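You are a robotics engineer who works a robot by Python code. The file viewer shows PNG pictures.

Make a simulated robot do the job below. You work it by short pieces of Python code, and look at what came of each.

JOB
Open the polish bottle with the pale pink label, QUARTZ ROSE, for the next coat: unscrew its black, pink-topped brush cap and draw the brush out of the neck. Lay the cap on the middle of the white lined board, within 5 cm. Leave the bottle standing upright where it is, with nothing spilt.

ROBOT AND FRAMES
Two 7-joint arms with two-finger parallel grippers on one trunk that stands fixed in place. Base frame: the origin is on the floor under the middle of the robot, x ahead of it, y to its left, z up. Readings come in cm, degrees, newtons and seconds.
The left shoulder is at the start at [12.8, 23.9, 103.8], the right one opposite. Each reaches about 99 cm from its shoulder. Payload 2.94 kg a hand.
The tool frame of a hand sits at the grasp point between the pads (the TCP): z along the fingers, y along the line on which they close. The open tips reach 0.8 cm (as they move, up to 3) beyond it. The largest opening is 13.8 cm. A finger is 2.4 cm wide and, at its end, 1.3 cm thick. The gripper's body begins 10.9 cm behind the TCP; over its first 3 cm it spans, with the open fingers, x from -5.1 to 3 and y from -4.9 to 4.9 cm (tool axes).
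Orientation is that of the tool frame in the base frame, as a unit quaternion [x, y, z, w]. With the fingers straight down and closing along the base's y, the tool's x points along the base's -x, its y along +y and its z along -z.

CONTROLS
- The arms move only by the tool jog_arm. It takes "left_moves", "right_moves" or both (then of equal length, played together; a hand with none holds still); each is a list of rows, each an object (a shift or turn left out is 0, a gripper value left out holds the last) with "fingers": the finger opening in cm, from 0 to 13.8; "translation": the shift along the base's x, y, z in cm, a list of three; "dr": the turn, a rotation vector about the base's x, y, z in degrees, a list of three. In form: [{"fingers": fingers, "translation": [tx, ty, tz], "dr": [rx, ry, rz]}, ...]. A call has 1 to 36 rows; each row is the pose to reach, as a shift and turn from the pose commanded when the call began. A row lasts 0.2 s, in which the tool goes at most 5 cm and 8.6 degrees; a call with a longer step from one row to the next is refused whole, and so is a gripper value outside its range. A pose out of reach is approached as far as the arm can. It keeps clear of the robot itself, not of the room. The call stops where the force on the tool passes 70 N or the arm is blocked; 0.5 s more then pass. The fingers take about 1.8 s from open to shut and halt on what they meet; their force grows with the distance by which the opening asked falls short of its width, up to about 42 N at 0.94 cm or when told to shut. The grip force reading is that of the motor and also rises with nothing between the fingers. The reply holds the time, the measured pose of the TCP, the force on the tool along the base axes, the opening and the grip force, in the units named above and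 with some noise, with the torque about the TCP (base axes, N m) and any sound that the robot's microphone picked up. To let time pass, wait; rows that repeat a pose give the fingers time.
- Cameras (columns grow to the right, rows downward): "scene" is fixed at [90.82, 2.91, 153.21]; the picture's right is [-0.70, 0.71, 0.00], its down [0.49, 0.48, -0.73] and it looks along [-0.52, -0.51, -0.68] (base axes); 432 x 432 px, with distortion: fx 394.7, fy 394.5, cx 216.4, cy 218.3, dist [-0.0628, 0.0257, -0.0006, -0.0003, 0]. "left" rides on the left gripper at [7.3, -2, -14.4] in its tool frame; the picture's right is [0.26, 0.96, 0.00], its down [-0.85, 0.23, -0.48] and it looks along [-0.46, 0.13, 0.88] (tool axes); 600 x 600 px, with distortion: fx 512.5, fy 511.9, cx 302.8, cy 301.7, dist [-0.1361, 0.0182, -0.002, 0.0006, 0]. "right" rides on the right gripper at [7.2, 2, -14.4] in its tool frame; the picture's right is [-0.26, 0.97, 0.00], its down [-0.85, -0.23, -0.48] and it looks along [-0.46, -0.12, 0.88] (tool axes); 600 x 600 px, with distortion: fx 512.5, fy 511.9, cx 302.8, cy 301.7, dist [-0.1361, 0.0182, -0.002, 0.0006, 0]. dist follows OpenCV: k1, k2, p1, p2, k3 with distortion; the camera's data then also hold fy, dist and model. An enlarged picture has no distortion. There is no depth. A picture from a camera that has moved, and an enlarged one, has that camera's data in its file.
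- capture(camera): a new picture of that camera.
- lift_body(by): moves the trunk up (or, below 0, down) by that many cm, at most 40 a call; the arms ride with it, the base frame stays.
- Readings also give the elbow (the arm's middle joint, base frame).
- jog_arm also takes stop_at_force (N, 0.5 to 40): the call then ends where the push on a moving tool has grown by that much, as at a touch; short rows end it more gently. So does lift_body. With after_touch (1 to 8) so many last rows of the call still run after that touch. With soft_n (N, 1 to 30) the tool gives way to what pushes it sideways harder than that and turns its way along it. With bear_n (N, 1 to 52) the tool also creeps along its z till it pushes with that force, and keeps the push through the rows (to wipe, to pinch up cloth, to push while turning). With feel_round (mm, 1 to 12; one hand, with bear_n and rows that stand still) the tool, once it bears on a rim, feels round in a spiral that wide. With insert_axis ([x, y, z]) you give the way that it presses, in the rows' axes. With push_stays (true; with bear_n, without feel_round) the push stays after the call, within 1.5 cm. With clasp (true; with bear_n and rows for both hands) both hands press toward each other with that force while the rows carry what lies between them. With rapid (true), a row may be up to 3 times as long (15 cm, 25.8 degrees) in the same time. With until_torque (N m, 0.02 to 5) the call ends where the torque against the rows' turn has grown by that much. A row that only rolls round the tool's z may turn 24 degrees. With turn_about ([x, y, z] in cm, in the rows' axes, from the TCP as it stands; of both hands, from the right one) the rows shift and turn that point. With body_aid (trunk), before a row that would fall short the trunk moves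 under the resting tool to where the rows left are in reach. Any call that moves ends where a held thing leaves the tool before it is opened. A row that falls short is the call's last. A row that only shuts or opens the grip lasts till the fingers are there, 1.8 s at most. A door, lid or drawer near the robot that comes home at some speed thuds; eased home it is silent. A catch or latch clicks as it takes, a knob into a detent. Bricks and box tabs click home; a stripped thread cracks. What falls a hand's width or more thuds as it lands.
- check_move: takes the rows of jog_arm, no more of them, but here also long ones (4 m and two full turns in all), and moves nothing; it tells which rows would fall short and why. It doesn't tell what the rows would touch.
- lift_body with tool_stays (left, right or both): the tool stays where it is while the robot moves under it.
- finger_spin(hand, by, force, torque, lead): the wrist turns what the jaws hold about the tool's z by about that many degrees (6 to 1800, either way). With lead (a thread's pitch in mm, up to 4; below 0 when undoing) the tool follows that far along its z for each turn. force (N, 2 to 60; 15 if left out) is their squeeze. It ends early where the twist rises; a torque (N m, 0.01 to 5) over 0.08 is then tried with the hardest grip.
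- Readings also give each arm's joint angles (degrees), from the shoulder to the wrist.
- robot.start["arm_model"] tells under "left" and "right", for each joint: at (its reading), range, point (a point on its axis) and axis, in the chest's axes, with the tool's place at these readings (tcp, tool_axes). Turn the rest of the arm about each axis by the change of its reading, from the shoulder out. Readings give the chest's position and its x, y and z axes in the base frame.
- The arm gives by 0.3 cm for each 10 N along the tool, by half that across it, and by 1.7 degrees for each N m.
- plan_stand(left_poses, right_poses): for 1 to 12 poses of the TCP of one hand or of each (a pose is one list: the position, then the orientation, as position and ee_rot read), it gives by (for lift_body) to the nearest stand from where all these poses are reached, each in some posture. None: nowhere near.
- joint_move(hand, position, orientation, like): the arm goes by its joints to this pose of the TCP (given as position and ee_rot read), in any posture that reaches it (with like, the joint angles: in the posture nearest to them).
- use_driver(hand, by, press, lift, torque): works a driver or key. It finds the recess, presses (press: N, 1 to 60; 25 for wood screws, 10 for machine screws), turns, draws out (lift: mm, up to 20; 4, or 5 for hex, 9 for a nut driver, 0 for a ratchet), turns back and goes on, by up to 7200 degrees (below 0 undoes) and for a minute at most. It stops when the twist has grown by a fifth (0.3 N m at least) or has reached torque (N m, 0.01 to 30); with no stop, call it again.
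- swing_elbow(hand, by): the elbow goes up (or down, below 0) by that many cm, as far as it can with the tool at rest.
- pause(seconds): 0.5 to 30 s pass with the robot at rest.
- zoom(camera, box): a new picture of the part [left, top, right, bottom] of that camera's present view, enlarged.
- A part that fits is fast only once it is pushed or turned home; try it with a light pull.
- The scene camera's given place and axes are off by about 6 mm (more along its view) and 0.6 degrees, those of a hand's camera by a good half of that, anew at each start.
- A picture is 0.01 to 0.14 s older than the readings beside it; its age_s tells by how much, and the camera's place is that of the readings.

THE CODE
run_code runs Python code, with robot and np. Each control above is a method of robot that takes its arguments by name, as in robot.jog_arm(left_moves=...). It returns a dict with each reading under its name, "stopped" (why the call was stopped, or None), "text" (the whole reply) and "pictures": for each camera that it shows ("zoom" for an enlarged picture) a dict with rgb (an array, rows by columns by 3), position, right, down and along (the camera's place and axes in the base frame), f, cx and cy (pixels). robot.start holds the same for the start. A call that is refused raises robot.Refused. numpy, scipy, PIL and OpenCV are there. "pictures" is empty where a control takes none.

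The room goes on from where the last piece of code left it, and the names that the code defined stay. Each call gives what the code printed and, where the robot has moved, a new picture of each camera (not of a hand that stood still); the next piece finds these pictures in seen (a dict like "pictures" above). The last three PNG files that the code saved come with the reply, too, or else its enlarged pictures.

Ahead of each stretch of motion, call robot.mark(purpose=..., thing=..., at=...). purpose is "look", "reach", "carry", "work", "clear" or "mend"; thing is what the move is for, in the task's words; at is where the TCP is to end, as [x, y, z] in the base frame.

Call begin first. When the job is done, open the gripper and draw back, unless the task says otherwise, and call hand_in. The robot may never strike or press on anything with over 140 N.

Request:
begin()

```text
The code runs in /workdir/runs/start0.
clock: 0.0
left_position: [50.82, -5.09, 109.45]
left_ee_rot: [-0.001, 1.0, 0.001, 0.0]
left_ft_force: [-0.8, -0.4, 0.9]
left_torque: [0.0, 0.01, 0.02]
left_finger_gap: 13.77
left_grasp_force: 0.1
left_joint angles: [123.5, 34.4, -57.2, 75.5, -71.1, 115.2, -103.7]
left_elbow: [46.58, 25.69, 119.33]
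right_position: [31.78, -45.74, 101.2]
right_ee_rot: [0.001, 1.0, -0.001, 0.0]
right_ft_force: [0.6, -0.6, -0.1]
right_torque: [0.0, 0.01, -0.02]
right_finger_gap: 13.79
right_grasp_force: 0.1
right_joint angles: [73.7, 146.7, -35.5, 135.0, 140.5, -91.3, 21.8]
right_elbow: [-3.85, -50.76, 123.46]
trunk travel left (down, up): [-18.6, 54.8]
chest position: [8.31, -0.07, 101.52]
chest axes: [[0.9727, 0.0003, -0.232], [-0.0002, 1.0, 0.0003], [0.232, -0.0003, 0.9727]]
at 0 s; pictures: scene, right, left
```

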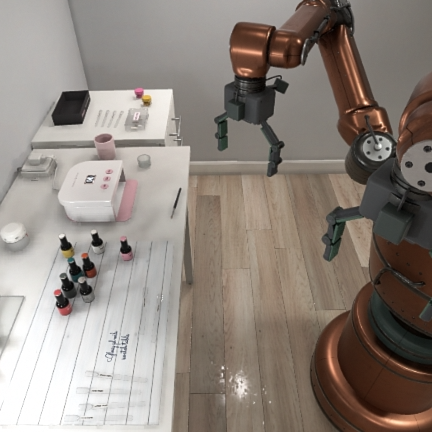

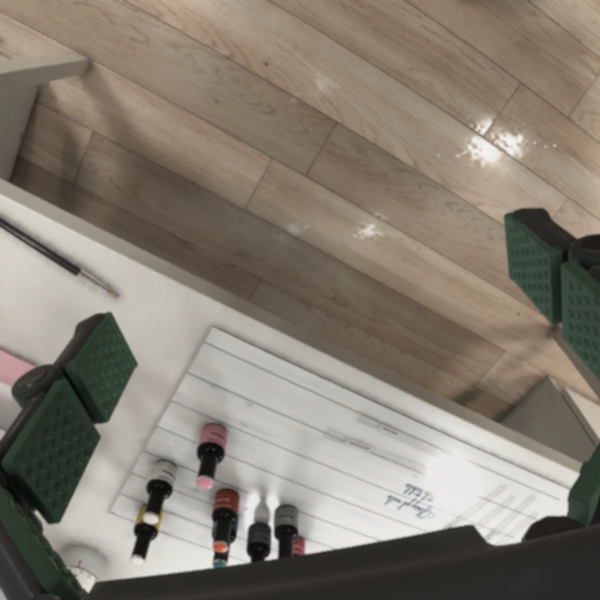

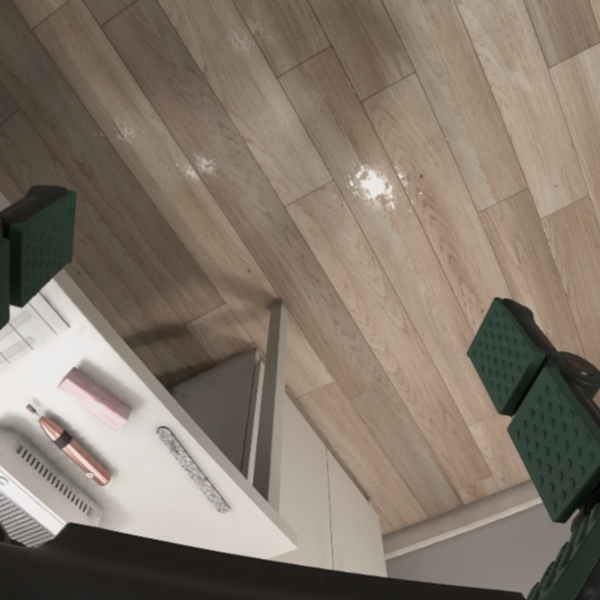

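```python
import json
from PIL import Image
s=robot.start
print(s.keys())
for k,v in s['pictures'].items():
    print(k,{a:(b if a!='rgb' else b.shape) for a,b in v.items()})
print(json.dumps(s['arm_model'],indent=0,default=str)[:5000].replace('\n',' '))
z1=robot.zoom(camera='scene',box=[40,215,150,325]); 
Image.fromarray(z1['pictures']['zoom']['rgb']).save('z1.png')
z2=robot.zoom(camera='right',box=[120,400,320,600]); 
Image.fromarray(z2['pictures']['zoom']['rgb']).save('z2.png')
z3=robot.zoom(camera='scene',box=[0,216,216,432]); 
Image.fromarray(z3['pictures']['zoom']['rgb']).save('z3.png')
print(z1['text'])
print({a:(b if a!='rgb' else b.shape) for a,b in z1['pictures']['zoom'].items()})
```

```text
dict_keys(['stopped', 'text', 'clock', 'left_position', 'left_ee_rot', 'left_ft_force', 'left_torque', 'left_finger_gap', 'left_grasp_force', 'left_joint angles', 'left_elbow', 'right_position', 'right_ee_rot', 'right_ft_force', 'right_torque', 'right_finger_gap', 'right_grasp_force', 'right_joint angles', 'right_elbow', 'trunk travel left (down, up)', 'chest position', 'chest axes', 'pictures', 'arm_model'])
scene {'position': array([ 90.82,   2.91, 153.21]), 'right': array([-0.6995,  0.7146,  0.    ]), 'down': array([ 0.4866,  0.4763, -0.7324]), 'along': array([-0.5234, -0.5123, -0.6809]), 'f': 394.7, 'cx': 216.4, 'cy': 218.3, 'fy': 394.5, 'dist': array([-0.0628,  0.0257, -0.0006, -0.0003,  0.    ]), 'model': 'radial', 'age_s': 0.082, 'rgb': (432, 432, 3)}
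right {'position': array([ 24.5 , -43.85, 115.76]), 'right': array([2.628e-01, 9.648e-01, 3.000e-04]), 'down': array([ 0.8493, -0.2314,  0.4744]), 'along': array([ 0.4577, -0.1244, -0.8803]), 'f': 512.5, 'cx': 302.8, 'cy': 301.7, 'fy': 511.9, 'dist': array([-0.1361,  0.0182, -0.002 ,  0.0006,  0.    ]), 'model': 'radial', 'age_s': 0.107, 'rgb': (600, 600, 3)}
left {'position': array([ 43.52,  -7.05, 123.76]), 'right': array([-2.629e-01,  9.648e-01,  5.000e-04]), 'down': array([0.849 , 0.2312, 0.4752]), 'along': array([ 0.4584,  0.1254, -0.8799]), 'f': 512.5, 'cx': 302.8, 'cy': 301.7, 'fy': 511.9, 'dist': array([-0.1361,  0.0182, -0.002 ,  0.0006,  0.    ]), 'model': 'radial', 'age_s': 0.109, 'rgb': (600, 600, 3)}
{ "left": { "at": [ 123.53, 34.4, -57.17, 75.5, -71.07, 115.16, -103.68 ], "range": [ [ -66.0, 170.0 ], [ -23.0, 147.0 ], [ -147.0, 147.0 ], [ 2.0, 144.0 ], [ -164.0, 164.0 ], [ -115.0, 115.0 ], [ -172.0, 172.0 ] ], "point": [ [ 1.96, 17.53, 0.0 ], [ 3.79, 23.92, 3.24 ], [ 12.73, 25.34, 9.89 ], [ 33.3, 25.69, 26.43 ], [ 37.03, 17.1, 33.12 ], [ 33.42, -5.11, 42.54 ], [ 34.7, -5.11, 37.19 ] ], "axis": [ [ 0.0, -0.9554, -0.2952 ], [ -0.5527, -0.2461, 0.7962 ], [ -0.796, -0.1269, -0.5918 ], [ 0.5982, -0.3141, -0.7373 ], [ -0.1099, 0.8791, -0.4638 ], [ 0.9449, 0.2372, 0.2256 ], [ -0.2323, 0.0004, 0.9727 ] ], "slides": [ false, false, false, false, false, false, false ], "tcp": [ 39.39, -5.12, 17.54 ], "tool_axes": [ [ -0.9727, -0.0007, -0.2323 ], [ -0.0006, 1.0, -0.0006 ], [ 0.2323, -0.0004, -0.9727 ] ] }, "right": { "at": [ 73.67, 146.68, -35.52, 134.97, 140.54, -91.34, 21.78 ], "range": [ [ -66.0, 170.0 ], [ -23.0, 147.0 ], [ -147.0, 147.0 ], [ 2.0, 144.0 ], [ -164.0, 164.0 ], [ -115.0, 115.0 ], [ -172.0, 172.0 ] ], "point": [ [ 1.96, -17.46, 0.01 ], [ 4.06, -24.39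, 1.52 ], [ -2.8, -32.08, 6.0 ], [ -16.71, -50.52, 18.78 ], [ -6.68, -48.31, 23.96 ], [ 16.78, -45.67, 30.12 ], [ 18.06, -45.67, 24.77 ] ], "axis": [ [ -0.0002, -0.9553, 0.2958 ], [ -0.2808, -0.2839, -0.9168 ], [ -0.6104, -0.6843, 0.3989 ], [ -0.4396, 0.7116, 0.5481 ], [ 0.8976, 0.371, 0.2382 ], [ 0.3609, -0.9286, 0.0863 ], [ 0.2321, -0.0002, -0.9727 ] ], "slides": [ false, false, false, false, false, false, false ], "tcp": [ 22.75, -45.67, 5.12 ], "tool_axes": [ [ -0.9727, 0.0, -0.2321 ], [ 0.0, 1.0, -0.0002 ], [ 0.2321, -0.0002, -0.9727 ] ] } }
3.84 times; it has an f, cx and cy of its own
{'position': array([ 90.82,   2.91, 153.21]), 'right': array([-0.6995,  0.7146,  0.    ]), 'down': array([ 0.4866,  0.4763, -0.7324]), 'along': array([-0.5234, -0.5123, -0.6809]), 'f': 1513.7, 'cx': 687.1, 'cy': 14.2, 'age_s': 0.082, 'rgb': (432, 432, 3)}
at 0 s; pictures: z1.png, z2.png, z3.png
```

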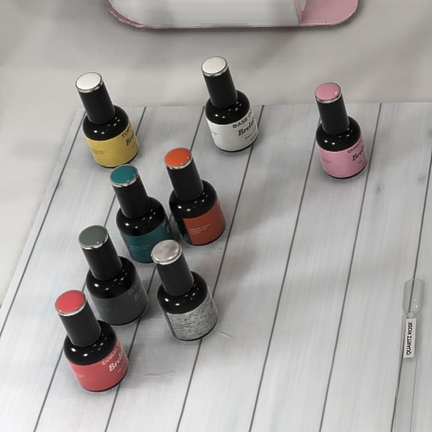

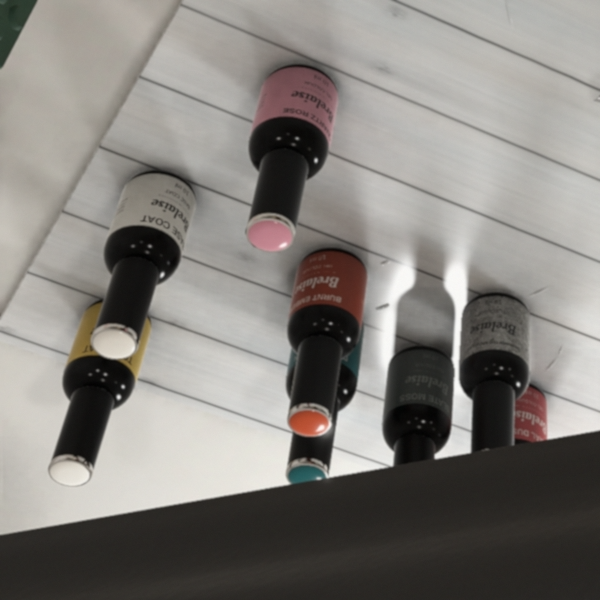

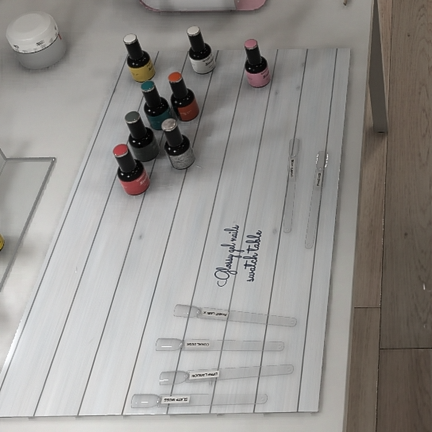

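```python
import cv2
from scipy.spatial.transform import Rotation as R
def ray(p,u,v):
    fx=p['f'];fy=p.get('fy',fx)
    if p.get('dist') is not None and 'dist' in p:
        K=np.array([[fx,0,p['cx']],[0,fy,p['cy']],[0,0,1]])
        x,y=cv2.undistortPoints(np.array([[[u,v]]],float),K,np.array(p['dist'],float))[0,0]
    else:
        x,y=(u-p['cx'])/fx,(v-p['cy'])/fy
    d=x*np.array(p['right'])+y*np.array(p['down'])+np.array(p['along'])
    return np.array(p['position'],float),d/np.linalg.norm(d)
def proj(p,X):
    X=np.atleast_2d(np.array(X,float))-p['position']
    c=np.stack([X@p['right'],X@p['down'],X@p['along']],1)
    fx=p['f'];fy=p.get('fy',fx)
    K=np.array([[fx,0,p['cx']],[0,fy,p['cy']],[0,0,1]])
    d=np.array(p['dist'],float) if 'dist' in p else np.zeros(5)
    return cv2.projectPoints(c,np.zeros(3),np.zeros(3),K,d)[0][:,0]
def tri(rs):
    A=np.zeros((3,3));b=np.zeros(3)
    for o,d in rs:
        M=np.eye(3)-np.outer(d,d);A+=M;b+=M@o
    X=np.linalg.solve(A,b)
    return X,[np.linalg.norm(np.cross(X-o,d)) for o,d in rs]
def onz(r,z):
    o,d=r;return o+d*(z-o[2])/d[2]
def zm(cam,box,name=None):
    p=robot.zoom(camera=cam,box=box)['pictures']['zoom']
    if name: Image.fromarray(p['rgb']).save(name)
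    return p
np.set_printoptions(precision=2,suppress=True)
Z1=z1['pictures']['zoom'];Z2=z2['pictures']['zoom'];Z3=z3['pictures']['zoom']
for n,a,b in [('pink',(328,90.5),(269.5,235)),('base',(214,65),(115,342)),('top',(88.5,80),(70,471)),('orange',(178,157),(309,422))]:
    print(n,tri([ray(Z1,*a),ray(Z2,*b)]))
A=zm('scene',[106,228,146,268],'a.png')
B=zm('right',[162,410,262,510],'b.png')
C=zm('right',[90,300,390,600],'c.png')
```

```text
pink (array([ 57.96, -62.32,  82.43]), [np.float64(0.2699422427976757), np.float64(0.26994224279766327)])
base (array([ 61.79, -69.74,  82.3 ]), [np.float64(0.21976937464026772), np.float64(0.2197693746402636)])
top (array([ 68.32, -74.5 ,  82.22]), [np.float64(0.20585678246462008), np.float64(0.2058567824646456)])
orange (array([ 67.88, -64.47,  82.23]), [np.float64(0.29637548036808387), np.float64(0.2963754803681101)])
at 0 s; pictures: a.png, b.png, c.png
```

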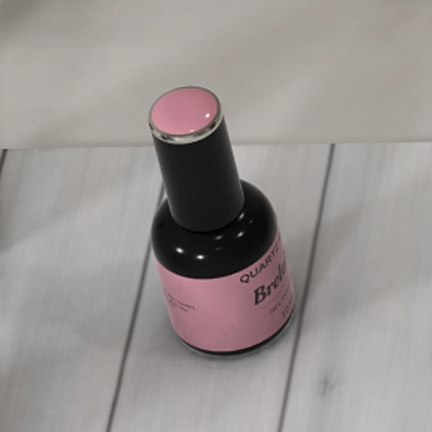

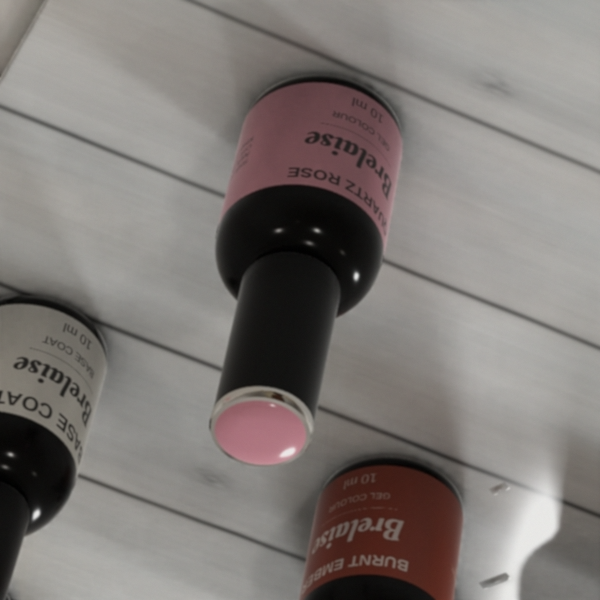

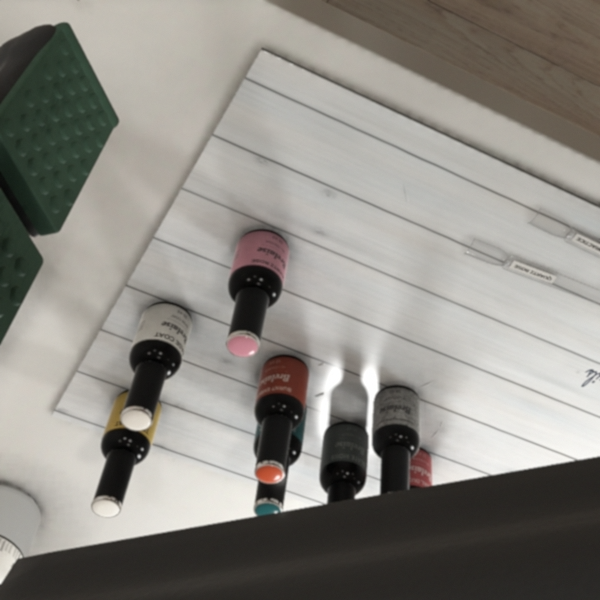

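```python
S0=s['pictures']['scene'];R0=s['pictures']['right'];L0=s['pictures']['left']
print('top',tri([ray(A,186,112),ray(B,261,429)]))
c1=tri([ray(Z3,350,47.5),ray(C,262,49)]);print('corner',c1)
print('corner2',tri([ray(Z1,82,106),ray(C,55,410)]))
print('label',tri([ray(Z1,408,338),ray(C,533,271)]))
for z in (74,74.5,75):
    print(z,[onz(ray(Z3,*q),z) for q in [(350,47.5),(318,412),(130,50),(0,388),(0,417)]], onz(ray(C,262,49),z),onz(ray(C,55,410),z))
D=zm('scene',[0,330,102,432],'a.png')
E=zm('right',[380,380,600,600],'b.png')
F=zm('left',[0,230,200,430],'c.png')
```

```text
top (array([ 57.98, -62.3 ,  82.36]), [np.float64(0.2836247144047389), np.float64(0.283624714404741)])
corner (array([ 45.59, -57.9 ,  75.55]), [np.float64(0.27527967661171676), np.float64(0.27527967661171704)])
corner2 (array([ 67.73, -80.12,  75.12]), [np.float64(0.1570114547263735), np.float64(0.1570114547263852)])
label (array([ 63.86, -47.99,  75.22]), [np.float64(0.37489435254684955), np.float64(0.3748943525468494)])
74 [array([ 44.68, -58.78,  74.  ]), array([ 79.01, -24.12,  74.  ]), array([ 66.99, -80.86,  74.  ]), array([ 99.57, -48.28,  74.  ]), array([100.7 , -45.63,  74.  ])] [ 46.56 -58.73  74.  ] [ 69.06 -81.33  74.  ]
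74.5 [array([ 44.97, -58.39,  74.5 ]), array([ 79.09, -23.95,  74.5 ]), array([ 67.14, -80.34,  74.5 ]), array([ 99.51, -47.96,  74.5 ]), array([100.64, -45.33,  74.5 ])] [ 46.3  -58.55  74.5 ] [ 68.53 -80.88  74.5 ]
75 [array([ 45.26, -58.  ,  75.  ]), array([ 79.16, -23.78,  75.  ]), array([ 67.29, -79.81,  75.  ]), array([ 99.46, -47.64,  75.  ]), array([100.57, -45.02,  75.  ])] [ 46.03 -58.37  75.  ] [ 68.   -80.44  75.  ]
at 0 s; pictures: a.png, b.png, c.png
```

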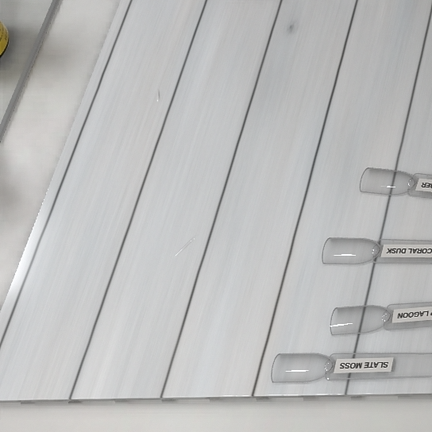

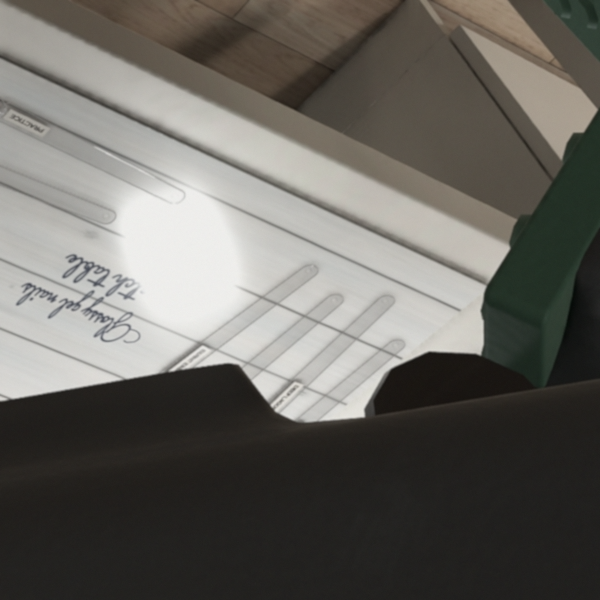

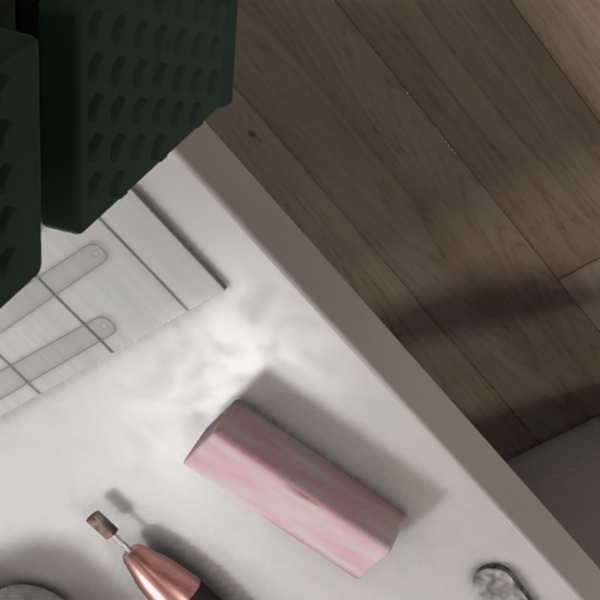

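```python
def quat(zd,xhint):
    z=np.array(zd,float);z/=np.linalg.norm(z);x=np.array(xhint,float);x=x-z*(x@z);x/=np.linalg.norm(x)
    return R.from_matrix(np.stack([x,np.cross(z,x),z],1))
def dirv(az,dn):
    a,d=np.radians([az,dn]);return np.array([np.cos(a)*np.cos(d),np.sin(a)*np.cos(d),-np.sin(d)])
def overlay(p,xy,rings,name,sc=2):
    im=cv2.resize(p['rgb'],None,fx=sc,fy=sc,interpolation=cv2.INTER_CUBIC).copy()
    im=(255*(im/255.)**0.6).astype(np.uint8)
    t=np.linspace(0,2*np.pi,90)
    for z,r in rings:
        P=np.stack([xy[0]+r*np.cos(t),xy[1]+r*np.sin(t),z+0*t],1)
        q=(proj(p,P)+.5)*sc-.5
        cv2.polylines(im,[np.round(q*16).astype(np.int32)],True,(0,255,0),1,cv2.LINE_AA,4)
    Image.fromarray(im).save(name)
rings=[(75.3,1.55),(78.1,1.55),(79.2,.9),(82.1,.8)]
overlay(A,onz(ray(A,186,112),82.3)[:2],rings,'a.png')
overlay(B,onz(ray(B,261,429),82.3)[:2],rings,'b.png',1.5)
G=zm('scene',[195,65,315,185],'c.png')
bot=np.array([58,-62.3,77.2])
for az in (-45,-55,-62,-70):
  for dn in (15,22,28,35):
    z=dirv(az,dn);q=quat(z,[0,0,1]).as_quat()
    r=robot.plan_stand(left_poses=[list(bot-2*z)+list(q)])
    print(az,dn,r['text'])
```

```text
-45 15 by: None
-45 22 by: None
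-45 28 by: None
-45 35 by: None
-55 15 by: -10.0
-55 22 by: None
-55 28 by: None
-55 35 by: None
-62 15 by: -10.0
-62 22 by: None
-62 28 by: None
-62 35 by: None
-70 15 by: -10.0
-70 22 by: None
-70 28 by: None
-70 35 by: None
at 0 s; pictures: scene, a.png, b.png, c.png
```

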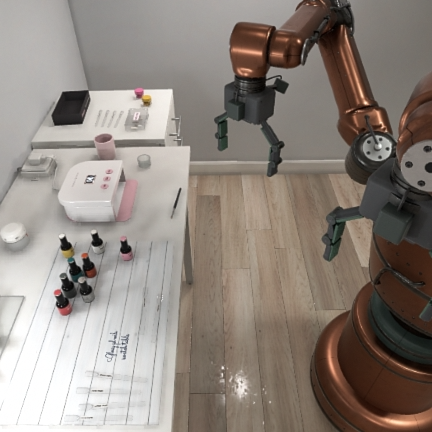

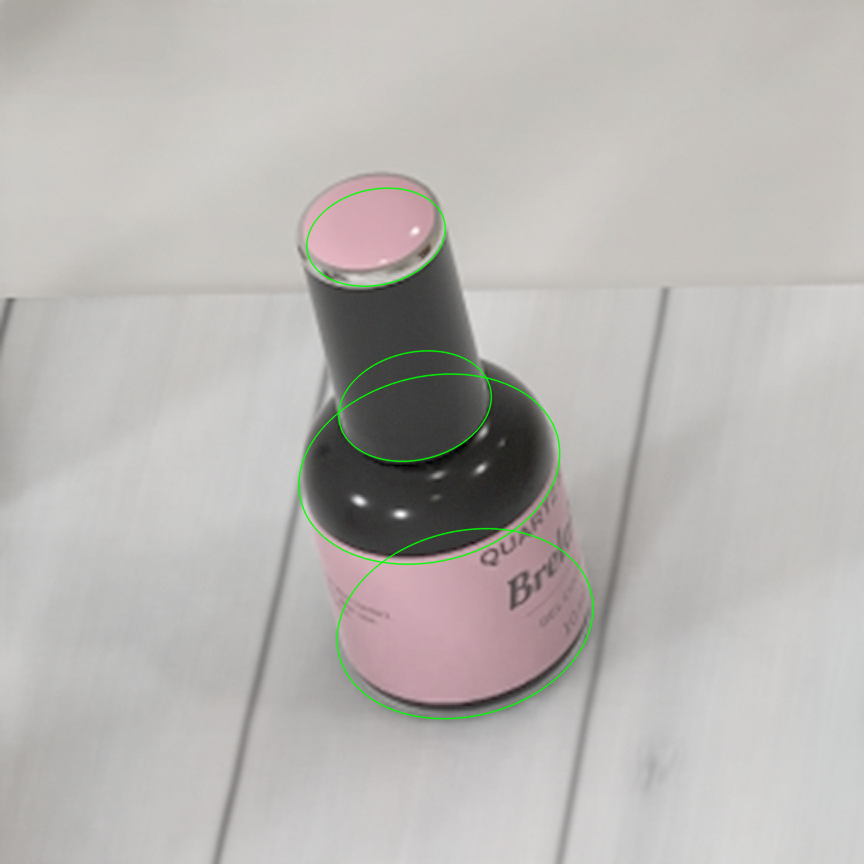

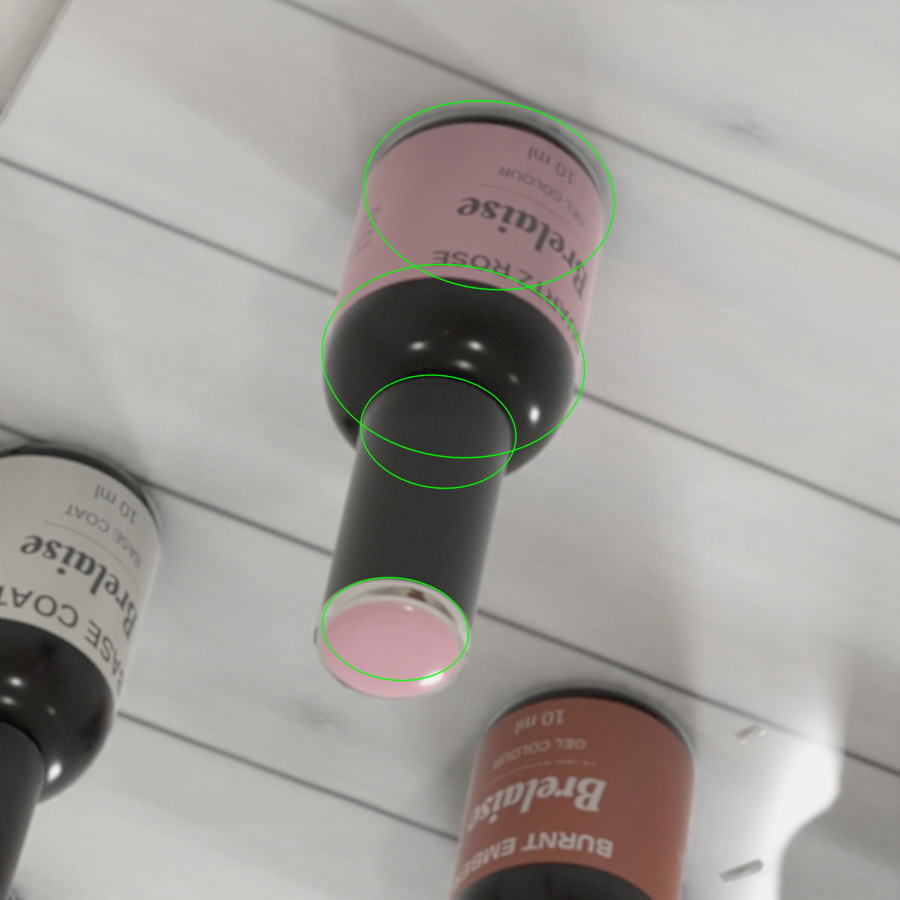

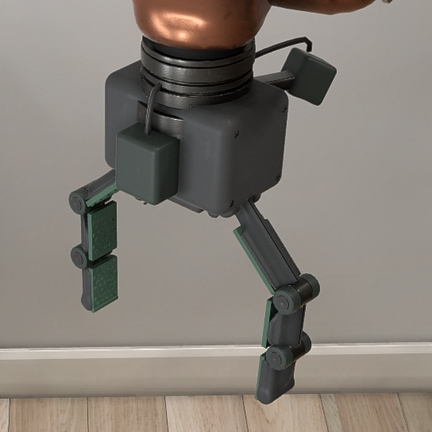

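```python
for back in (1.2,1.7,2.2):
  for az in (-50,-56,-62,-68):
    out=[]
    for dn in (14,16,18,20,22):
        z=dirv(az,dn);q=quat(z,[0,0,1]).as_quat()
        r=robot.plan_stand(left_poses=[list(np.array([58,-62.3,77.4])-back*z)+list(q)])
        out.append(r['by'])
    print(back,az,out)
# table edge
T=zm('scene',[150,130,270,430],'a.png')
H=zm('scene',[310,150,432,272],'b.png')
I=zm('right',[0,280,300,580],'c.png')
```

```text
1.2 -50 [None, None, None, None, None]
1.2 -56 [None, None, None, None, None]
1.2 -62 [-10.0, None, None, None, None]
1.2 -68 [-10.0, None, None, None, None]
1.7 -50 [None, None, None, None, None]
1.7 -56 [-10.0, None, None, None, None]
1.7 -62 [-10.0, -10.0, -10.0, None, None]
1.7 -68 [-10.0, -10.0, -10.0, None, None]
2.2 -50 [None, None, None, None, None]
2.2 -56 [-10.0, -10.0, -10.0, -10.0, None]
2.2 -62 [-10.0, -10.0, -10.0, -10.0, -10.0]
2.2 -68 [-10.0, -10.0, -10.0, -10.0, -10.0]
at 0 s; pictures: scene, a.png, b.png, c.png
```

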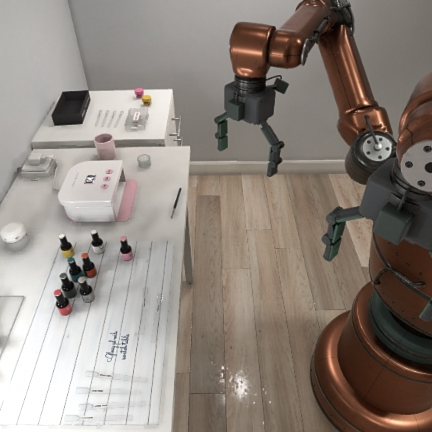

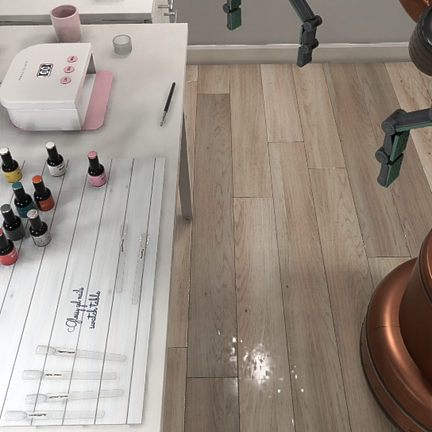

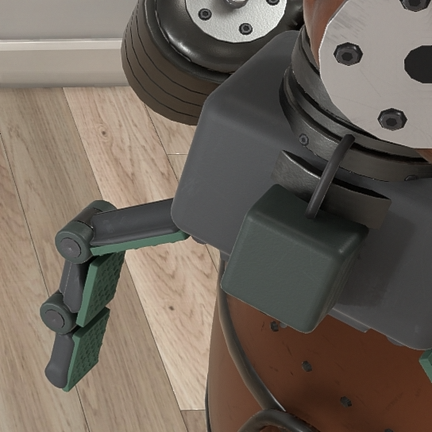

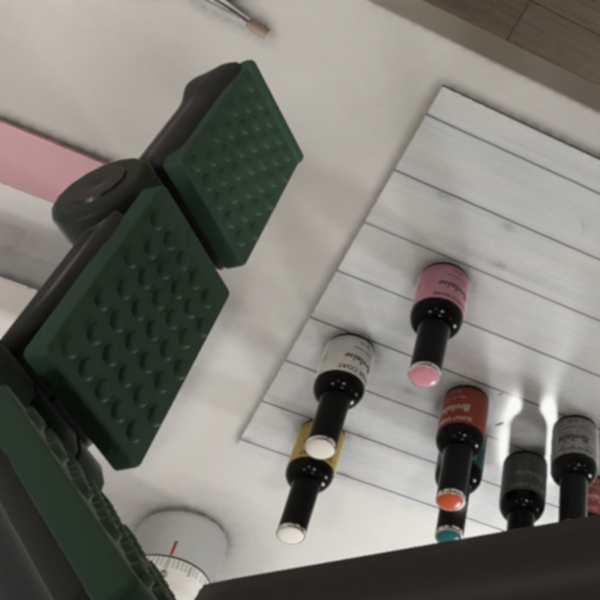

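```python
def totool(r,pos,q):
    Rm=R.from_quat(q);o,d=r
    return Rm.inv().apply(o-np.array(pos)),Rm.inv().apply(d)
for uv in [(251,60),(303,157),(176,178),(243,263),(164,188),(228,293),(37,372),(138,465)]:
    o,d=totool(ray(I,*uv),s['right_position'],s['right_ee_rot'])
    print(uv,o+d*(-6.9-o[1])/d[1])
u_=np.array([.70,.714,0]);v_=np.array([.714,-.70,0])
b0=np.array([58,-62.3,75.3])
for uv in [(188,24),(180,158),(162,430)]:
    P=onz(ray(T,*uv),75.0);print('edge',P,(P-b0)@u_,(P-b0)@v_)
for n,uv in [('brush',(163,124)),('brush2',(174,83)),('lampmat',(100,129)),('stick',(124,224)),('stick',(119,293)),('stick2',(143,235)),('stick2',(134,305)),('stick3',(36,349))]:
    P=onz(ray(T,*uv),75.2);print(n,P,(P-b0)@u_,(P-b0)@v_)
mid=np.array([73.4,-51.9,75.3])
print('mid px',proj(Z3,mid),proj(S0,mid),(mid-b0)@u_,(mid-b0)@v_)
others={}
for n,uv in [('base',(214,65)),('top',(88.5,80)),('orange',(178,157)),('teal',(124,175)),('moss',(93,236)),('glit',(166,251)),('coral',(70,302)),('pink',(328,90.5))]:
    P=onz(ray(Z1,*uv),82.3);others[n]=P;print(n,P,(P-b0)@u_,(P-b0)@v_,np.linalg.norm((P-mid)[:2]))
for k in ('lift_body','jog_arm','finger_spin','joint_move','check_move','plan_stand','mark'):
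    print(k,getattr(robot,k).__doc__)
```

```text
(251, 60) [ 0.69 -6.9   0.76]
(303, 157) [-1.69 -6.9   0.81]
(176, 178) [ 0.6  -6.9  -2.85]
(243, 263) [-1.52 -6.9  -2.51]
(164, 188) [ 0.68 -6.9  -3.21]
(228, 293) [-1.52 -6.9  -3.23]
(37, 372) [ 0.7  -6.9  -6.79]
(138, 465) [-1.45 -6.9  -6.48]
edge [ 10.07 -89.37  75.  ] -52.87633255178249 -15.275127923241474
edge [ 43.33 -55.77  75.  ] -5.609602316429728 -15.049148119429313
edge [ 77.76 -21.31  75.  ] 43.09835722446553 -14.588293068592936
brush [ 39.39 -65.28  75.2 ] -15.154128120951714 -11.20747657206237
brush2 [ 28.81 -73.73  75.2 ] -28.594223301489283 -12.842783815600015
lampmat [ 49.33 -73.3   75.2 ] -13.917048549285965 1.5099338505747917
stick [ 60.77 -50.85  75.2 ] 10.11320860966004 -6.033402722151021
stick [ 69.53 -40.92  75.2 ] 23.333209981303884 -6.732787101956662
stick2 [ 59.95 -46.73  75.2 ] 12.483748763290544 -9.502532609436676
stick2 [ 69.19 -37.67  75.2 ] 25.41589645606628 -9.255190036850669
stick3 [ 83.35 -42.3   75.2 ] 32.026590603224015 4.096826464949021
mid px [[203.59 195.02]] [[ 99.44 315.64]] 18.2056 3.7156000000000047
base [ 61.83 -69.43  82.3 ] -2.408214610314937 7.720627191655841 21.001418327031455
top [ 68.37 -74.11  82.3 ] -1.1742521874685274 15.675489560534276 22.775501063463754
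orange [ 67.92 -64.    82.3 ] 5.727051147515526 8.27238481523148 13.285875141281918
teal [ 71.05 -65.09  82.3 ] 7.147425367790645 11.271079541242722 13.39421875042163
moss [ 74.85 -62.13  82.3 ] 11.913352298872342 11.909866001408172 10.33248060757451
glit [ 72.41 -58.04  82.3 ] 13.128810660864753 7.313402930558753 6.223011810996216
coral [ 78.22 -58.74  82.3 ] 16.695967478786248 11.94735094149037 8.36988680526092
pink [ 57.93 -62.07  82.3 ] 0.11420929800985855 -0.20780102014664295 18.51381690591905
lift_body None
jog_arm None
finger_spin None
joint_move None
check_move None
plan_stand None
mark None
at 0 s; pictures: none, as the robot has not moved
```

```python
from scipy.optimize import least_squares
AM=s['arm_model']
def fk(hand,q,chest):
    m=AM[hand];P=[np.array(p,float) for p in m['point']];Ax=[np.array(a,float)/np.linalg.norm(a) for a in m['axis']]
    Rc=np.eye(3);t=np.zeros(3);pts=[]
    for i in range(7):
        pts.append(Rc@P[i]+t)
        Ri=R.from_rotvec(Ax[i]*np.radians(q[i]-m['at'][i])).as_matrix()
        t=Rc@(P[i]-Ri@P[i])+t;Rc=Rc@Ri
    tcp=Rc@np.array(m['tcp'])+t;Rt=Rc@np.array(m['tool_axes']).T
    cp,ca=np.array(chest[0]),np.array(chest[1]).T
    return ca@tcp+cp,R.from_matrix(ca@Rt),[ca@p+cp for p in pts]
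def ik(hand,pos,rot,chest,q0,w=0.002):
    rg=np.array(AM[hand]['range']);q0=np.clip(np.array(q0,float),rg[:,0]+1.1,rg[:,1]-1.1)
    def f(q):
        p,r,_=fk(hand,q,chest)
        return np.r_[p-pos,np.degrees((r*rot.inv()).as_rotvec())*.4,w*(q-q0)]
    o=least_squares(f,q0,bounds=(rg[:,0]+1,rg[:,1]-1))
    return o.x,np.linalg.norm(o.fun[:6])
ch0=(np.array(s['chest position']),np.array(s['chest axes']))
for h in ('left','right'):
    p,r,_=fk(h,s[h+'_joint angles'],ch0);print(p,r.as_quat())
ch1=(ch0[0]+[0,0,-10],ch0[1])
from scipy.spatial.transform import Slerp
def follow(hand,poses,chest,q,n=12,verbose=True):
    for (p0,r0),(p1,r1) in zip(poses[:-1],poses[1:]):
        sl=Slerp([0,1],R.concatenate([r0,r1]));worst=0
        for t in np.linspace(0,1,n+1)[1:]:
            q,e=ik(hand,np.array(p0)*(1-t)+np.array(p1)*t,sl(t),chest,q);worst=max(worst,e)
        if verbose: print('  ',np.array(p1),q.round(0),round(e,2),round(worst,2),'elbow',fk(hand,q,chest)[2][3].round(0))
    return q
pl=np.array(s['left_position'])+[0,0,-10];rl=R.from_quat(s['left_ee_rot'])
for az,dn in [(-63,20),(-63,18)]:
    z=dirv(az,dn);rg_=quat(z,[0,0,1]);g=np.array([58,-62.3,77.3])-2.1*z
    print(az,dn);follow('left',[(pl,rl),(g-8*z+[0,0,2],rg_),(g,rg_)],ch1,s['left_joint angles'])
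pr=np.array(s['right_position'])+[0,0,-10];rr=R.from_quat(s['right_ee_rot'])
def Rz(a):return R.from_euler('z',a,degrees=True)
def Ry(a):return R.from_euler('y',a,degrees=True)
Rdown=R.from_quat([0,1,0,0])
for e,al,az2 in [(45,45,0),(45,45,-20),(30,40,0)]:
    r1=Rz(e)*Ry(al)*Rdown;r2=Rz(az2)*Ry(al-90)*Rdown
    c=np.array([58,-62.3,81.5])
    print(e,al,az2);follow('right',[(pr,rr),([58,-62.3,83.3],Rdown),([58,-62.3,83.3],Rz(90)*Rdown),(c-3.3*r1.apply([0,0,1]),r1),(c+[0,0,6]-3.3*r1.apply([0,0,1]),r1),(np.array([72,-51,76.2])-3.3*r2.apply([0,0,1]),r2)],ch1,s['right_joint angles'])
```

```text
[ 50.72  -5.15 109.4 ] [-0.  1.  0.  0.]
[ 31.65 -45.74 101.22] [-0.  1. -0.  0.]
-63 20
   [ 53.69 -53.84  82.75] [ 105.  -10.  -57.   60. -143.   40.   40.] 0.0 0.0 elbow [43.  3. 89.]
   [ 57.1  -60.54  78.02] [119. -22. -87.  25. -97.  13.  27.] 1.07 1.07 elbow [37. -5. 93.]
-63 18
   [ 53.64 -53.74  82.42] [ 100.  -11.  -55.   62. -149.   40.   39.] 0.0 0.0 elbow [43.  3. 87.]
   [ 57.09 -60.52  77.95] [ 118.  -22.  -83.   26. -110.   13.   34.] 0.93 0.93 elbow [37. -5. 93.]
45 45 0
   [ 58.  -62.3  83.3] [  67.   97.  -36.   86.  100. -106.   12.] 0.0 0.0 elbow [ 24. -60.  99.]
   [ 58.  -62.3  83.3] [  65.   96.  -33.   86.   99. -106.  -78.] 0.0 0.0 elbow [ 24. -60.  99.]
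   [ 59.65 -60.65  83.83] [ 122.   74. -119.   77.   98. -114.  -30.] 0.0 0.0 elbow [ 37. -49. 108.]
   [ 59.65 -60.65  89.83] [ 132.   70. -131.   72.  103. -114.  -36.] 0.0 0.0 elbow [ 37. -47. 112.]
   [ 69.67 -51.    78.53] [ 130.  109. -129.  119.   63.  -35.   51.] 0.0 0.0 elbow [ 17. -60. 104.]
45 45 -20
   [ 58.  -62.3  83.3] [  67.   97.  -36.   86.  100. -106.   12.] 0.0 0.0 elbow [ 24. -60.  99.]
   [ 58.  -62.3  83.3] [  65.   96.  -33.   86.   99. -106.  -78.] 0.0 0.0 elbow [ 24. -60.  99.]
   [ 59.65 -60.65  83.83] [ 122.   74. -119.   77.   98. -114.  -30.] 0.0 0.0 elbow [ 37. -49. 108.]
   [ 59.65 -60.65  89.83] [ 132.   70. -131.   72.  103. -114.  -36.] 0.0 0.0 elbow [ 37. -47. 112.]
   [ 69.81 -50.2   78.53] [ 129.  102. -129.  123.   48.  -51.   84.] 0.0 0.0 elbow [ 21. -59. 105.]
30 40 0
   [ 58.  -62.3  83.3] [  67.   97.  -36.   86.  100. -106.   12.] 0.0 0.0 elbow [ 24. -60.  99.]
   [ 58.  -62.3  83.3] [  65.   96.  -33.   86.   99. -106.  -78.] 0.0 0.0 elbow [ 24. -60.  99.]
   [ 59.84 -61.24  84.03] [ 121.   69. -123.   62.  109. -114.  -27.] 0.0 0.0 elbow [ 39. -47. 107.]
   [ 59.84 -61.24  90.03] [ 130.   64. -138.   55.  116. -114.  -34.] 0.0 0.0 elbow [ 40. -44. 111.]
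   [ 69.47 -51.    78.32] [ 141.  111. -145.  120.   49.  -30.   61.] 0.0 0.0 elbow [ 16. -60. 103.]
at 0 s; pictures: none, as the robot has not moved
```

```python
rng=np.random.default_rng(0)
def multi(hand,pos,rot,chest,n=12):
    rg=np.array(AM[hand]['range']);out=[]
    for i in range(n):
        q,e=ik(hand,pos,rot,chest,rng.uniform(rg[:,0],rg[:,1]),w=1e-4);out.append((e,q))
    out.sort(key=lambda a:a[0]);return out
z=dirv(-64,20);rg_=quat(z,[0,0,1]);g=np.array([58,-62.3,77.3])-2.1*z
for d in (0,5,10,14,18):
    o=multi('left',g,rg_,(ch0[0]-[0,0,d],ch0[1]),8)
    print(d,[(round(e,2),q.round(0)) for e,q in o[:3]])
for dz in (0,3,6,9,12,15,20,25,-3,-6,-9):
    row=[]
    for ex in (0,.5,1,1.5,2,3):
        row.append(robot.plan_stand(left_poses=[list(g+[0,0,dz]+ex*dirv(-64,0))+list(rg_.as_quat())])['by'])
    print(dz,row)
```

```text
0 [(np.float64(2.71), array([ 105.,  -22., -104.,   37.,    1.,  -13.,  -69.])), (np.float64(3.1), array([ 105.,  -22.,  -79.,   30., -130.,   12.,   40.])), (np.float64(3.1), array([ 105.,  -22.,  -79.,   30., -130.,   12.,   40.]))]
5 [(np.float64(1.96), array([ 112.,  -22.,  -82.,   27., -112.,   12.,   31.])), (np.float64(1.96), array([ 112.,  -22.,  -82.,   27., -112.,   12.,   31.])), (np.float64(4.63), array([ 128.,  -22., -111.,   42.,  163.,    9.,  156.]))]
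10 [(np.float64(0.25), array([ 118.,  -22., -104.,   39.,   26.,  -14.,  -81.])), (np.float64(0.25), array([ 118.,  -22., -104.,   39.,   26.,  -14.,  -81.])), (np.float64(0.25), array([ 118.,  -22., -104.,   39.,   26.,  -14.,  -81.]))]
14 [(np.float64(0.0), array([ 132.,  -22., -123.,   35.,   11.,   -3.,  -38.])), (np.float64(0.0), array([ 132.,  -22., -123.,   35.,   11.,   -3.,  -38.])), (np.float64(0.0), array([ 132.,  -22., -123.,   35.,   11.,   -3.,  -38.]))]
18 [(np.float64(0.0), array([ 115.,  -22.,  -72.,   42.,   38.,  -28., -124.])), (np.float64(0.0), array([126., -22., -90.,  20., -68.,  17.,   6.])), (np.float64(3.27), array([ 143.,  -22., -114.,   37.,  163.,   -3.,  171.]))]
0 [-10.0, None, None, None, None, None]
3 [-10.0, -10.0, None, None, None, None]
6 [-10.0, -10.0, None, None, None, None]
9 [-10.0, -10.0, None, None, None, None]
12 [-10.0, None, None, None, None, None]
15 [-10.0, None, None, None, None, None]
20 [None, None, None, None, None, None]
25 [None, None, None, None, None, None]
-3 [-10.0, None, None, None, None, None]
-6 [None, None, None, None, None, None]
-9 [None, None, None, None, None, None]
at 0 s; pictures: scene
```

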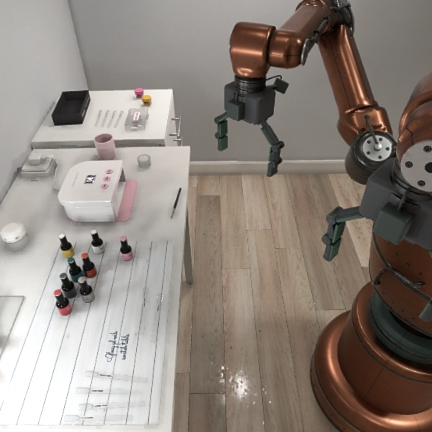

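```python
qf=list(quat([1,0,0],[0,0,1]).as_quat())
for zz in (104,94,86):
    print(zz,[(x,robot.plan_stand(left_poses=[[x,22,zz]+qf])['by']) for x in (108,110,112,114,116,118,121,125,130,135)])
qd=[0,1,0,0]
print([(zz,robot.plan_stand(left_poses=[[30,40,zz]+qd])['by']) for zz in (12,8,4,2)])
def rowto(pos,rot,p0,r0,f=None):
    d={'translation':[float(a) for a in np.array(pos)-p0],'dr':[float(a) for a in np.degrees((rot*r0.inv()).as_rotvec())]}
    if f is not None:d['fingers']=float(f)
    return d
print(robot.check_move(left_moves=[rowto(g-8*z+[0,0,2],rg_,s['left_position'],rl),rowto(g,rg_,s['left_position'],rl)])['text'])
```

```text
104 [(108, -10.0), (110, -10.0), (112, -10.0), (114, None), (116, None), (118, None), (121, None), (125, None), (130, None), (135, None)]
94 [(108, -10.0), (110, -10.0), (112, -10.0), (114, None), (116, None), (118, None), (121, None), (125, None), (130, None), (135, None)]
86 [(108, -10.0), (110, -10.0), (112, -10.0), (114, None), (116, None), (118, None), (121, None), (125, None), (130, None), (135, None)]
[(12, -10.0), (8, -10.0), (4, -10.0), (2, -10.0)]
left hand would fall short: row 2 (row 2: joint 2 at its end (1 is at the shoulder); short by 3.2 cm and 0.0 degrees; the last pose is in reach with the trunk moved by -15.0 cm; with body_aid the robot looks for a place from which the rows are in reach)
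at 0 s; pictures: scene
```

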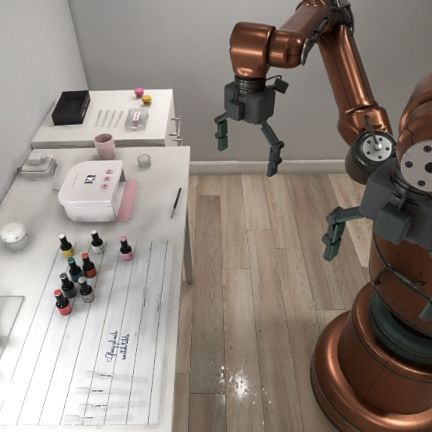

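```python
def chest(by,bow):
    b=np.radians(bow);return (np.array([35.8*np.sin(b),0,101.5+by]),Ry(bow).as_matrix().T)
for by,bow in [(-15,24),(-15,32),(-12,24)]:
    ch=chest(by,bow);print('==',by,bow)
    follow('left',[(pl,rl),(g-8*z+[0,0,2],rg_),(g,rg_)],ch,s['left_joint angles'])
    for e,al,az2 in [(45,40,0)]:
        r1=Rz(e)*Ry(al)*Rdown;r2=Rz(az2)*Ry(al-90)*Rdown
        c=np.array([58,-62.3,81.5])
        follow('right',[(pr,rr),([58,-62.3,88],Rdown),([58,-62.3,83.3],Rdown),([58,-62.3,83.3],Rz(90)*Rdown),(c-3.3*r1.apply([0,0,1]),r1),(c+[0,0,6]-3.3*r1.apply([0,0,1]),r1),(np.array([72,-51,76.2])-3.3*r2.apply([0,0,1]),r2)],ch,s['right_joint angles'])
```

```text
== -15 24
   [ 53.84 -53.77  82.75] [ 121.   -6.  -58.   69. -142.   48.   48.] 0.0 0.0 elbow [50.  2. 88.]
   [ 57.13 -60.53  78.02] [ 122.  -18.  -58.   41. -137.   33.   36.] 0.0 0.0 elbow [44. -4. 87.]
   [ 58.  -62.3  88. ] [ 100.  109.  -51.   89.  107. -114.   12.] 0.01 0.01 elbow [ 26. -59.  99.]
   [ 58.  -62.3  83.3] [  96.  112.  -55.   94.  109. -105.   11.] 0.0 0.0 elbow [ 24. -59.  99.]
   [ 58.  -62.3  83.3] [  97.  112.  -56.   94.  109. -105.  -79.] 0.0 0.0 elbow [ 24. -59.  99.]
   [ 59.5  -60.8   84.03] [ 159.   85. -140.   90.  103. -114.  -28.] 0.0 0.01 elbow [ 36. -52. 107.]
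   [ 59.5  -60.8   90.03] [ 166.   81. -146.   85.  105. -114.  -34.] 1.51 1.51 elbow [ 35. -50. 110.]
   [ 69.47 -51.    78.32] [ 168.  133. -137.  130.   62.  -57.   38.] 0.0 0.0 elbow [ 16. -61.  86.]
== -15 32
   [ 53.84 -53.77  82.75] [ 128.   -6.  -59.   74. -146.   54.   53.] 0.0 0.0 elbow [54.  1. 88.]
   [ 57.13 -60.53  78.02] [ 129.  -16.  -59.   50. -145.   40.   45.] 0.0 0.0 elbow [49. -4. 86.]
   [ 58.  -62.3  88. ] [ 106.  119.  -50.   95.  112. -113.   12.] 0.0 3.8 elbow [ 25. -59.  99.]
   [ 58.  -62.3  83.3] [ 104.  122.  -56.  100.  113. -104.   11.] 0.0 0.0 elbow [ 24. -59. 100.]
   [ 58.  -62.3  83.3] [ 109.  121.  -60.  101.  112. -105.  -79.] 0.0 0.0 elbow [ 24. -59.  99.]
   [ 59.5  -60.8   84.03] [  10.  137.   12.   94.  112. -108.  -31.] 0.0 0.01 elbow [ 36. -50. 109.]
   [ 59.5  -60.8   90.03] [  12.  140.   13.   88.  113. -114.  -36.] 0.0 0.0 elbow [ 35. -48. 111.]
   [ 69.47 -51.    78.32] [ 84. 139. -70. 136.  62. -21.  59.] 0.0 0.0 elbow [ 16. -55. 106.]
== -12 24
   [ 53.84 -53.77  82.75] [ 115.   -8.  -57.   70. -148.   49.   46.] 0.0 0.0 elbow [50.  2. 87.]
   [ 57.13 -60.53  78.02] [ 118.  -20.  -56.   41. -143.   33.   35.] 0.0 0.0 elbow [44. -4. 87.]
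   [ 58.  -62.3  88. ] [  98.  111.  -54.   92.  109. -108.   12.] 0.0 0.0 elbow [ 24. -59. 102.]
   [ 58.  -62.3  83.3] [  94.  114.  -59.   97.  109. -100.   11.] 0.0 0.0 elbow [ 23. -60. 102.]
   [ 58.  -62.3  83.3] [  96.  114.  -60.   97.  109. -100.  -79.] 0.0 0.0 elbow [ 23. -60. 102.]
   [ 59.5  -60.8   84.03] [ 152.   88. -133.   93.  100. -114.  -26.] 0.0 0.0 elbow [ 36. -53. 108.]
   [ 59.5  -60.8   90.03] [ 164.   82. -146.   88.  105. -114.  -31.] 0.02 0.02 elbow [ 35. -50. 112.]
   [ 69.47 -51.    78.32] [ 169.  134. -143.  130.   58.  -54.   39.] 0.0 0.0 elbow [ 16. -61.  88.]
at 0 s; pictures: none, as the robot has not moved
```

```python
robot.mark(purpose='reach',thing='QUARTZ ROSE polish bottle',at=[float(a) for a in g])
r=robot.lift_body(by=-12)
print(r['text'])
ch=(np.array(r['chest position']),np.array(r['chest axes']))
pl=np.array(r['left_position']);rl=R.from_quat(r['left_ee_rot'])
pr=np.array(r['right_position']);rr=R.from_quat(r['right_ee_rot'])
follow('left',[(pl,rl),(g-8*z+[0,0,2],rg_),(g,rg_)],ch,r['left_joint angles'])
print(robot.check_move(left_moves=[rowto(g-8*z+[0,0,2],rg_,pl,rl),rowto(g,rg_,pl,rl),rowto(g+z*.7,rg_,pl,rl)])['text'])
```

```text
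clock: 2.1
left_position: [50.76, -5.21, 97.49]
left_ee_rot: [-0.001, 1.0, -0.001, 0.003]
left_ft_force: [0.3, -0.1, -1.1]
left_torque: [0.0, 0.01, -0.02]
left_finger_gap: 13.77
left_grasp_force: 0.0
left_joint angles: [133.0, 36.8, -55.6, 84.3, -67.3, 115.1, -93.5]
left_elbow: [52.29, 25.7, 107.15]
right_position: [31.63, -45.7, 89.24]
right_ee_rot: [0.001, 1.0, 0.0, 0.0]
right_ft_force: [0.2, 0.0, -0.8]
right_torque: [0.04, -0.01, 0.0]
right_finger_gap: 13.79
right_grasp_force: 0.0
right_joint angles: [112.9, 146.8, -47.7, 139.9, 140.7, -109.3, 31.4]
right_elbow: [-0.02, -54.77, 100.95]
trunk travel left (down, up): [-6.6, 66.8]
chest position: [13.66, 0.01, 89.38]
chest axes: [[0.9239, 0.0001, -0.3825], [0.0, 1.0, 0.0004], [0.3825, -0.0004, 0.9239]]
   [ 53.84 -53.77  82.75] [ 115.   -7.  -58.   68. -145.   47.   47.] 0.0 0.0 elbow [49.  2. 88.]
   [ 57.13 -60.53  78.02] [ 118.  -20.  -57.   38. -139.   30.   34.] 0.0 0.0 elbow [43. -4. 88.]
every row is in reach
at 2 s; pictures: scene, right, left
```

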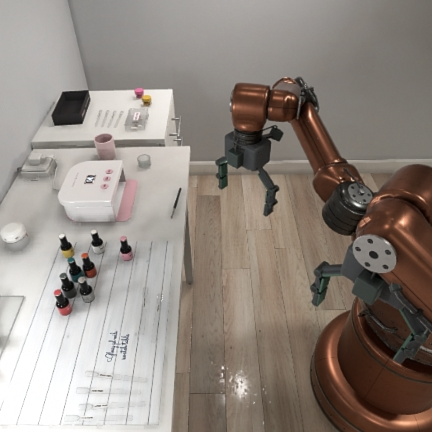

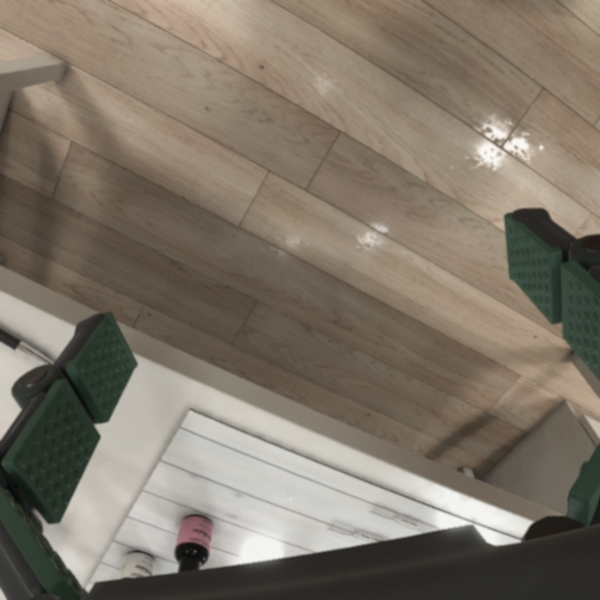

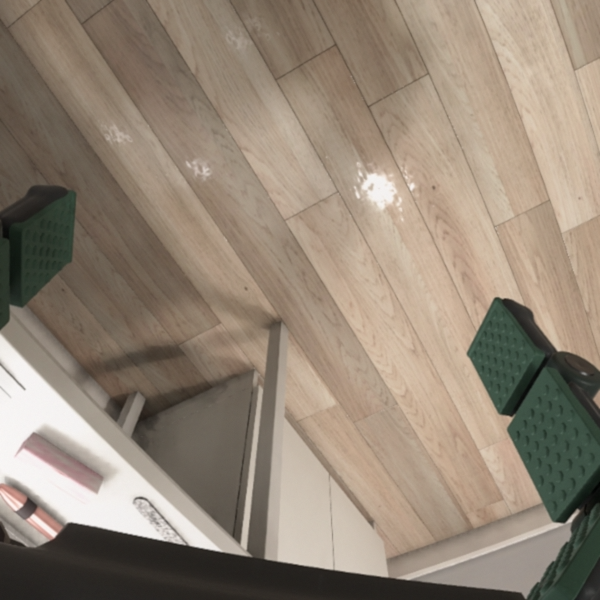

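```python
def ease(n,a=.25):
    t=np.linspace(0,1,2001);v=np.minimum(1,np.minimum(t,1-t)/a);v=.5-.5*np.cos(np.pi*v)
    c=np.cumsum(v);c/=c[-1];return np.interp(np.linspace(0,1,n+1)[1:],t,c)
def seg(p0,r0,p1,r1,n,f0=None,f1=None,a=.25):
    sl=Slerp([0,1],R.concatenate([r0,r1]))
    return [(np.array(p0)*(1-t)+np.array(p1)*t,sl(min(1,t)),None if f0 is None else f0+(f1-f0)*t) for t in ease(n,a)]
def rows(path,p0,r0): return [rowto(p,q,p0,r0,f) for p,q,f in path]
def brief(r):
    print('stopped:',r['stopped']);print(r['text'])
preL=g-7.5*z+[0,0,.6];preR=np.array([58,-62.3,87.8])
PL=seg(pl,rl,preL,rg_,22,13.8,5.5)
PR=seg(pr,rr,preR,Rdown,16,13.8,3.2);PR+= [PR[-1]]*6
LM,RM=rows(PL,pl,rl),rows(PR,pr,rr)
c=robot.check_move(left_moves=LM,right_moves=RM);print(c['text'])
if 'every row' in c['text']:
    robot.mark(purpose='reach',thing='QUARTZ ROSE polish bottle and its brush cap',at=[float(a) for a in preL])
    r=robot.jog_arm(left_moves=LM,right_moves=RM);brief(r)
```

```text
every row is in reach
stopped: None
clock: 7.8
left_position: [54.04, -54.06, 81.07]
left_ee_rot: [0.693, -0.434, 0.487, 0.305]
left_ft_force: [-0.7, 0.5, -0.2]
left_torque: [-0.01, -0.03, 0.01]
left_finger_gap: 5.56
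left_grasp_force: 0.1
left_joint angles: [130.4, -3.8, -76.7, 66.9, -139.0, 36.7, 67.8]
left_elbow: [47.92, 1.51, 96.73]
right_position: [58.17, -62.42, 87.66]
right_ee_rot: [0.001, 1.0, 0.002, 0.0]
right_ft_force: [-0.4, 0.0, 0.3]
right_torque: [-0.02, -0.02, -0.01]
right_finger_gap: 3.21
right_grasp_force: 0.0
right_joint angles: [99.7, 109.4, -57.4, 91.1, 107.8, -108.3, 11.4]
right_elbow: [24.27, -59.59, 101.65]
left joints allow a turn about the tool's z of: [310.0, -150.0]
right joints allow a turn about the tool's z of: [160.0, -180.0]
trunk travel left (down, up): [-6.6, 66.8]
chest position: [13.68, -0.03, 89.34]
chest axes: [[0.9237, 0.0003, -0.383], [0.0, 1.0, 0.0007], [0.383, -0.0007, 0.9237]]
at 8 s; pictures: scene, right, left
```

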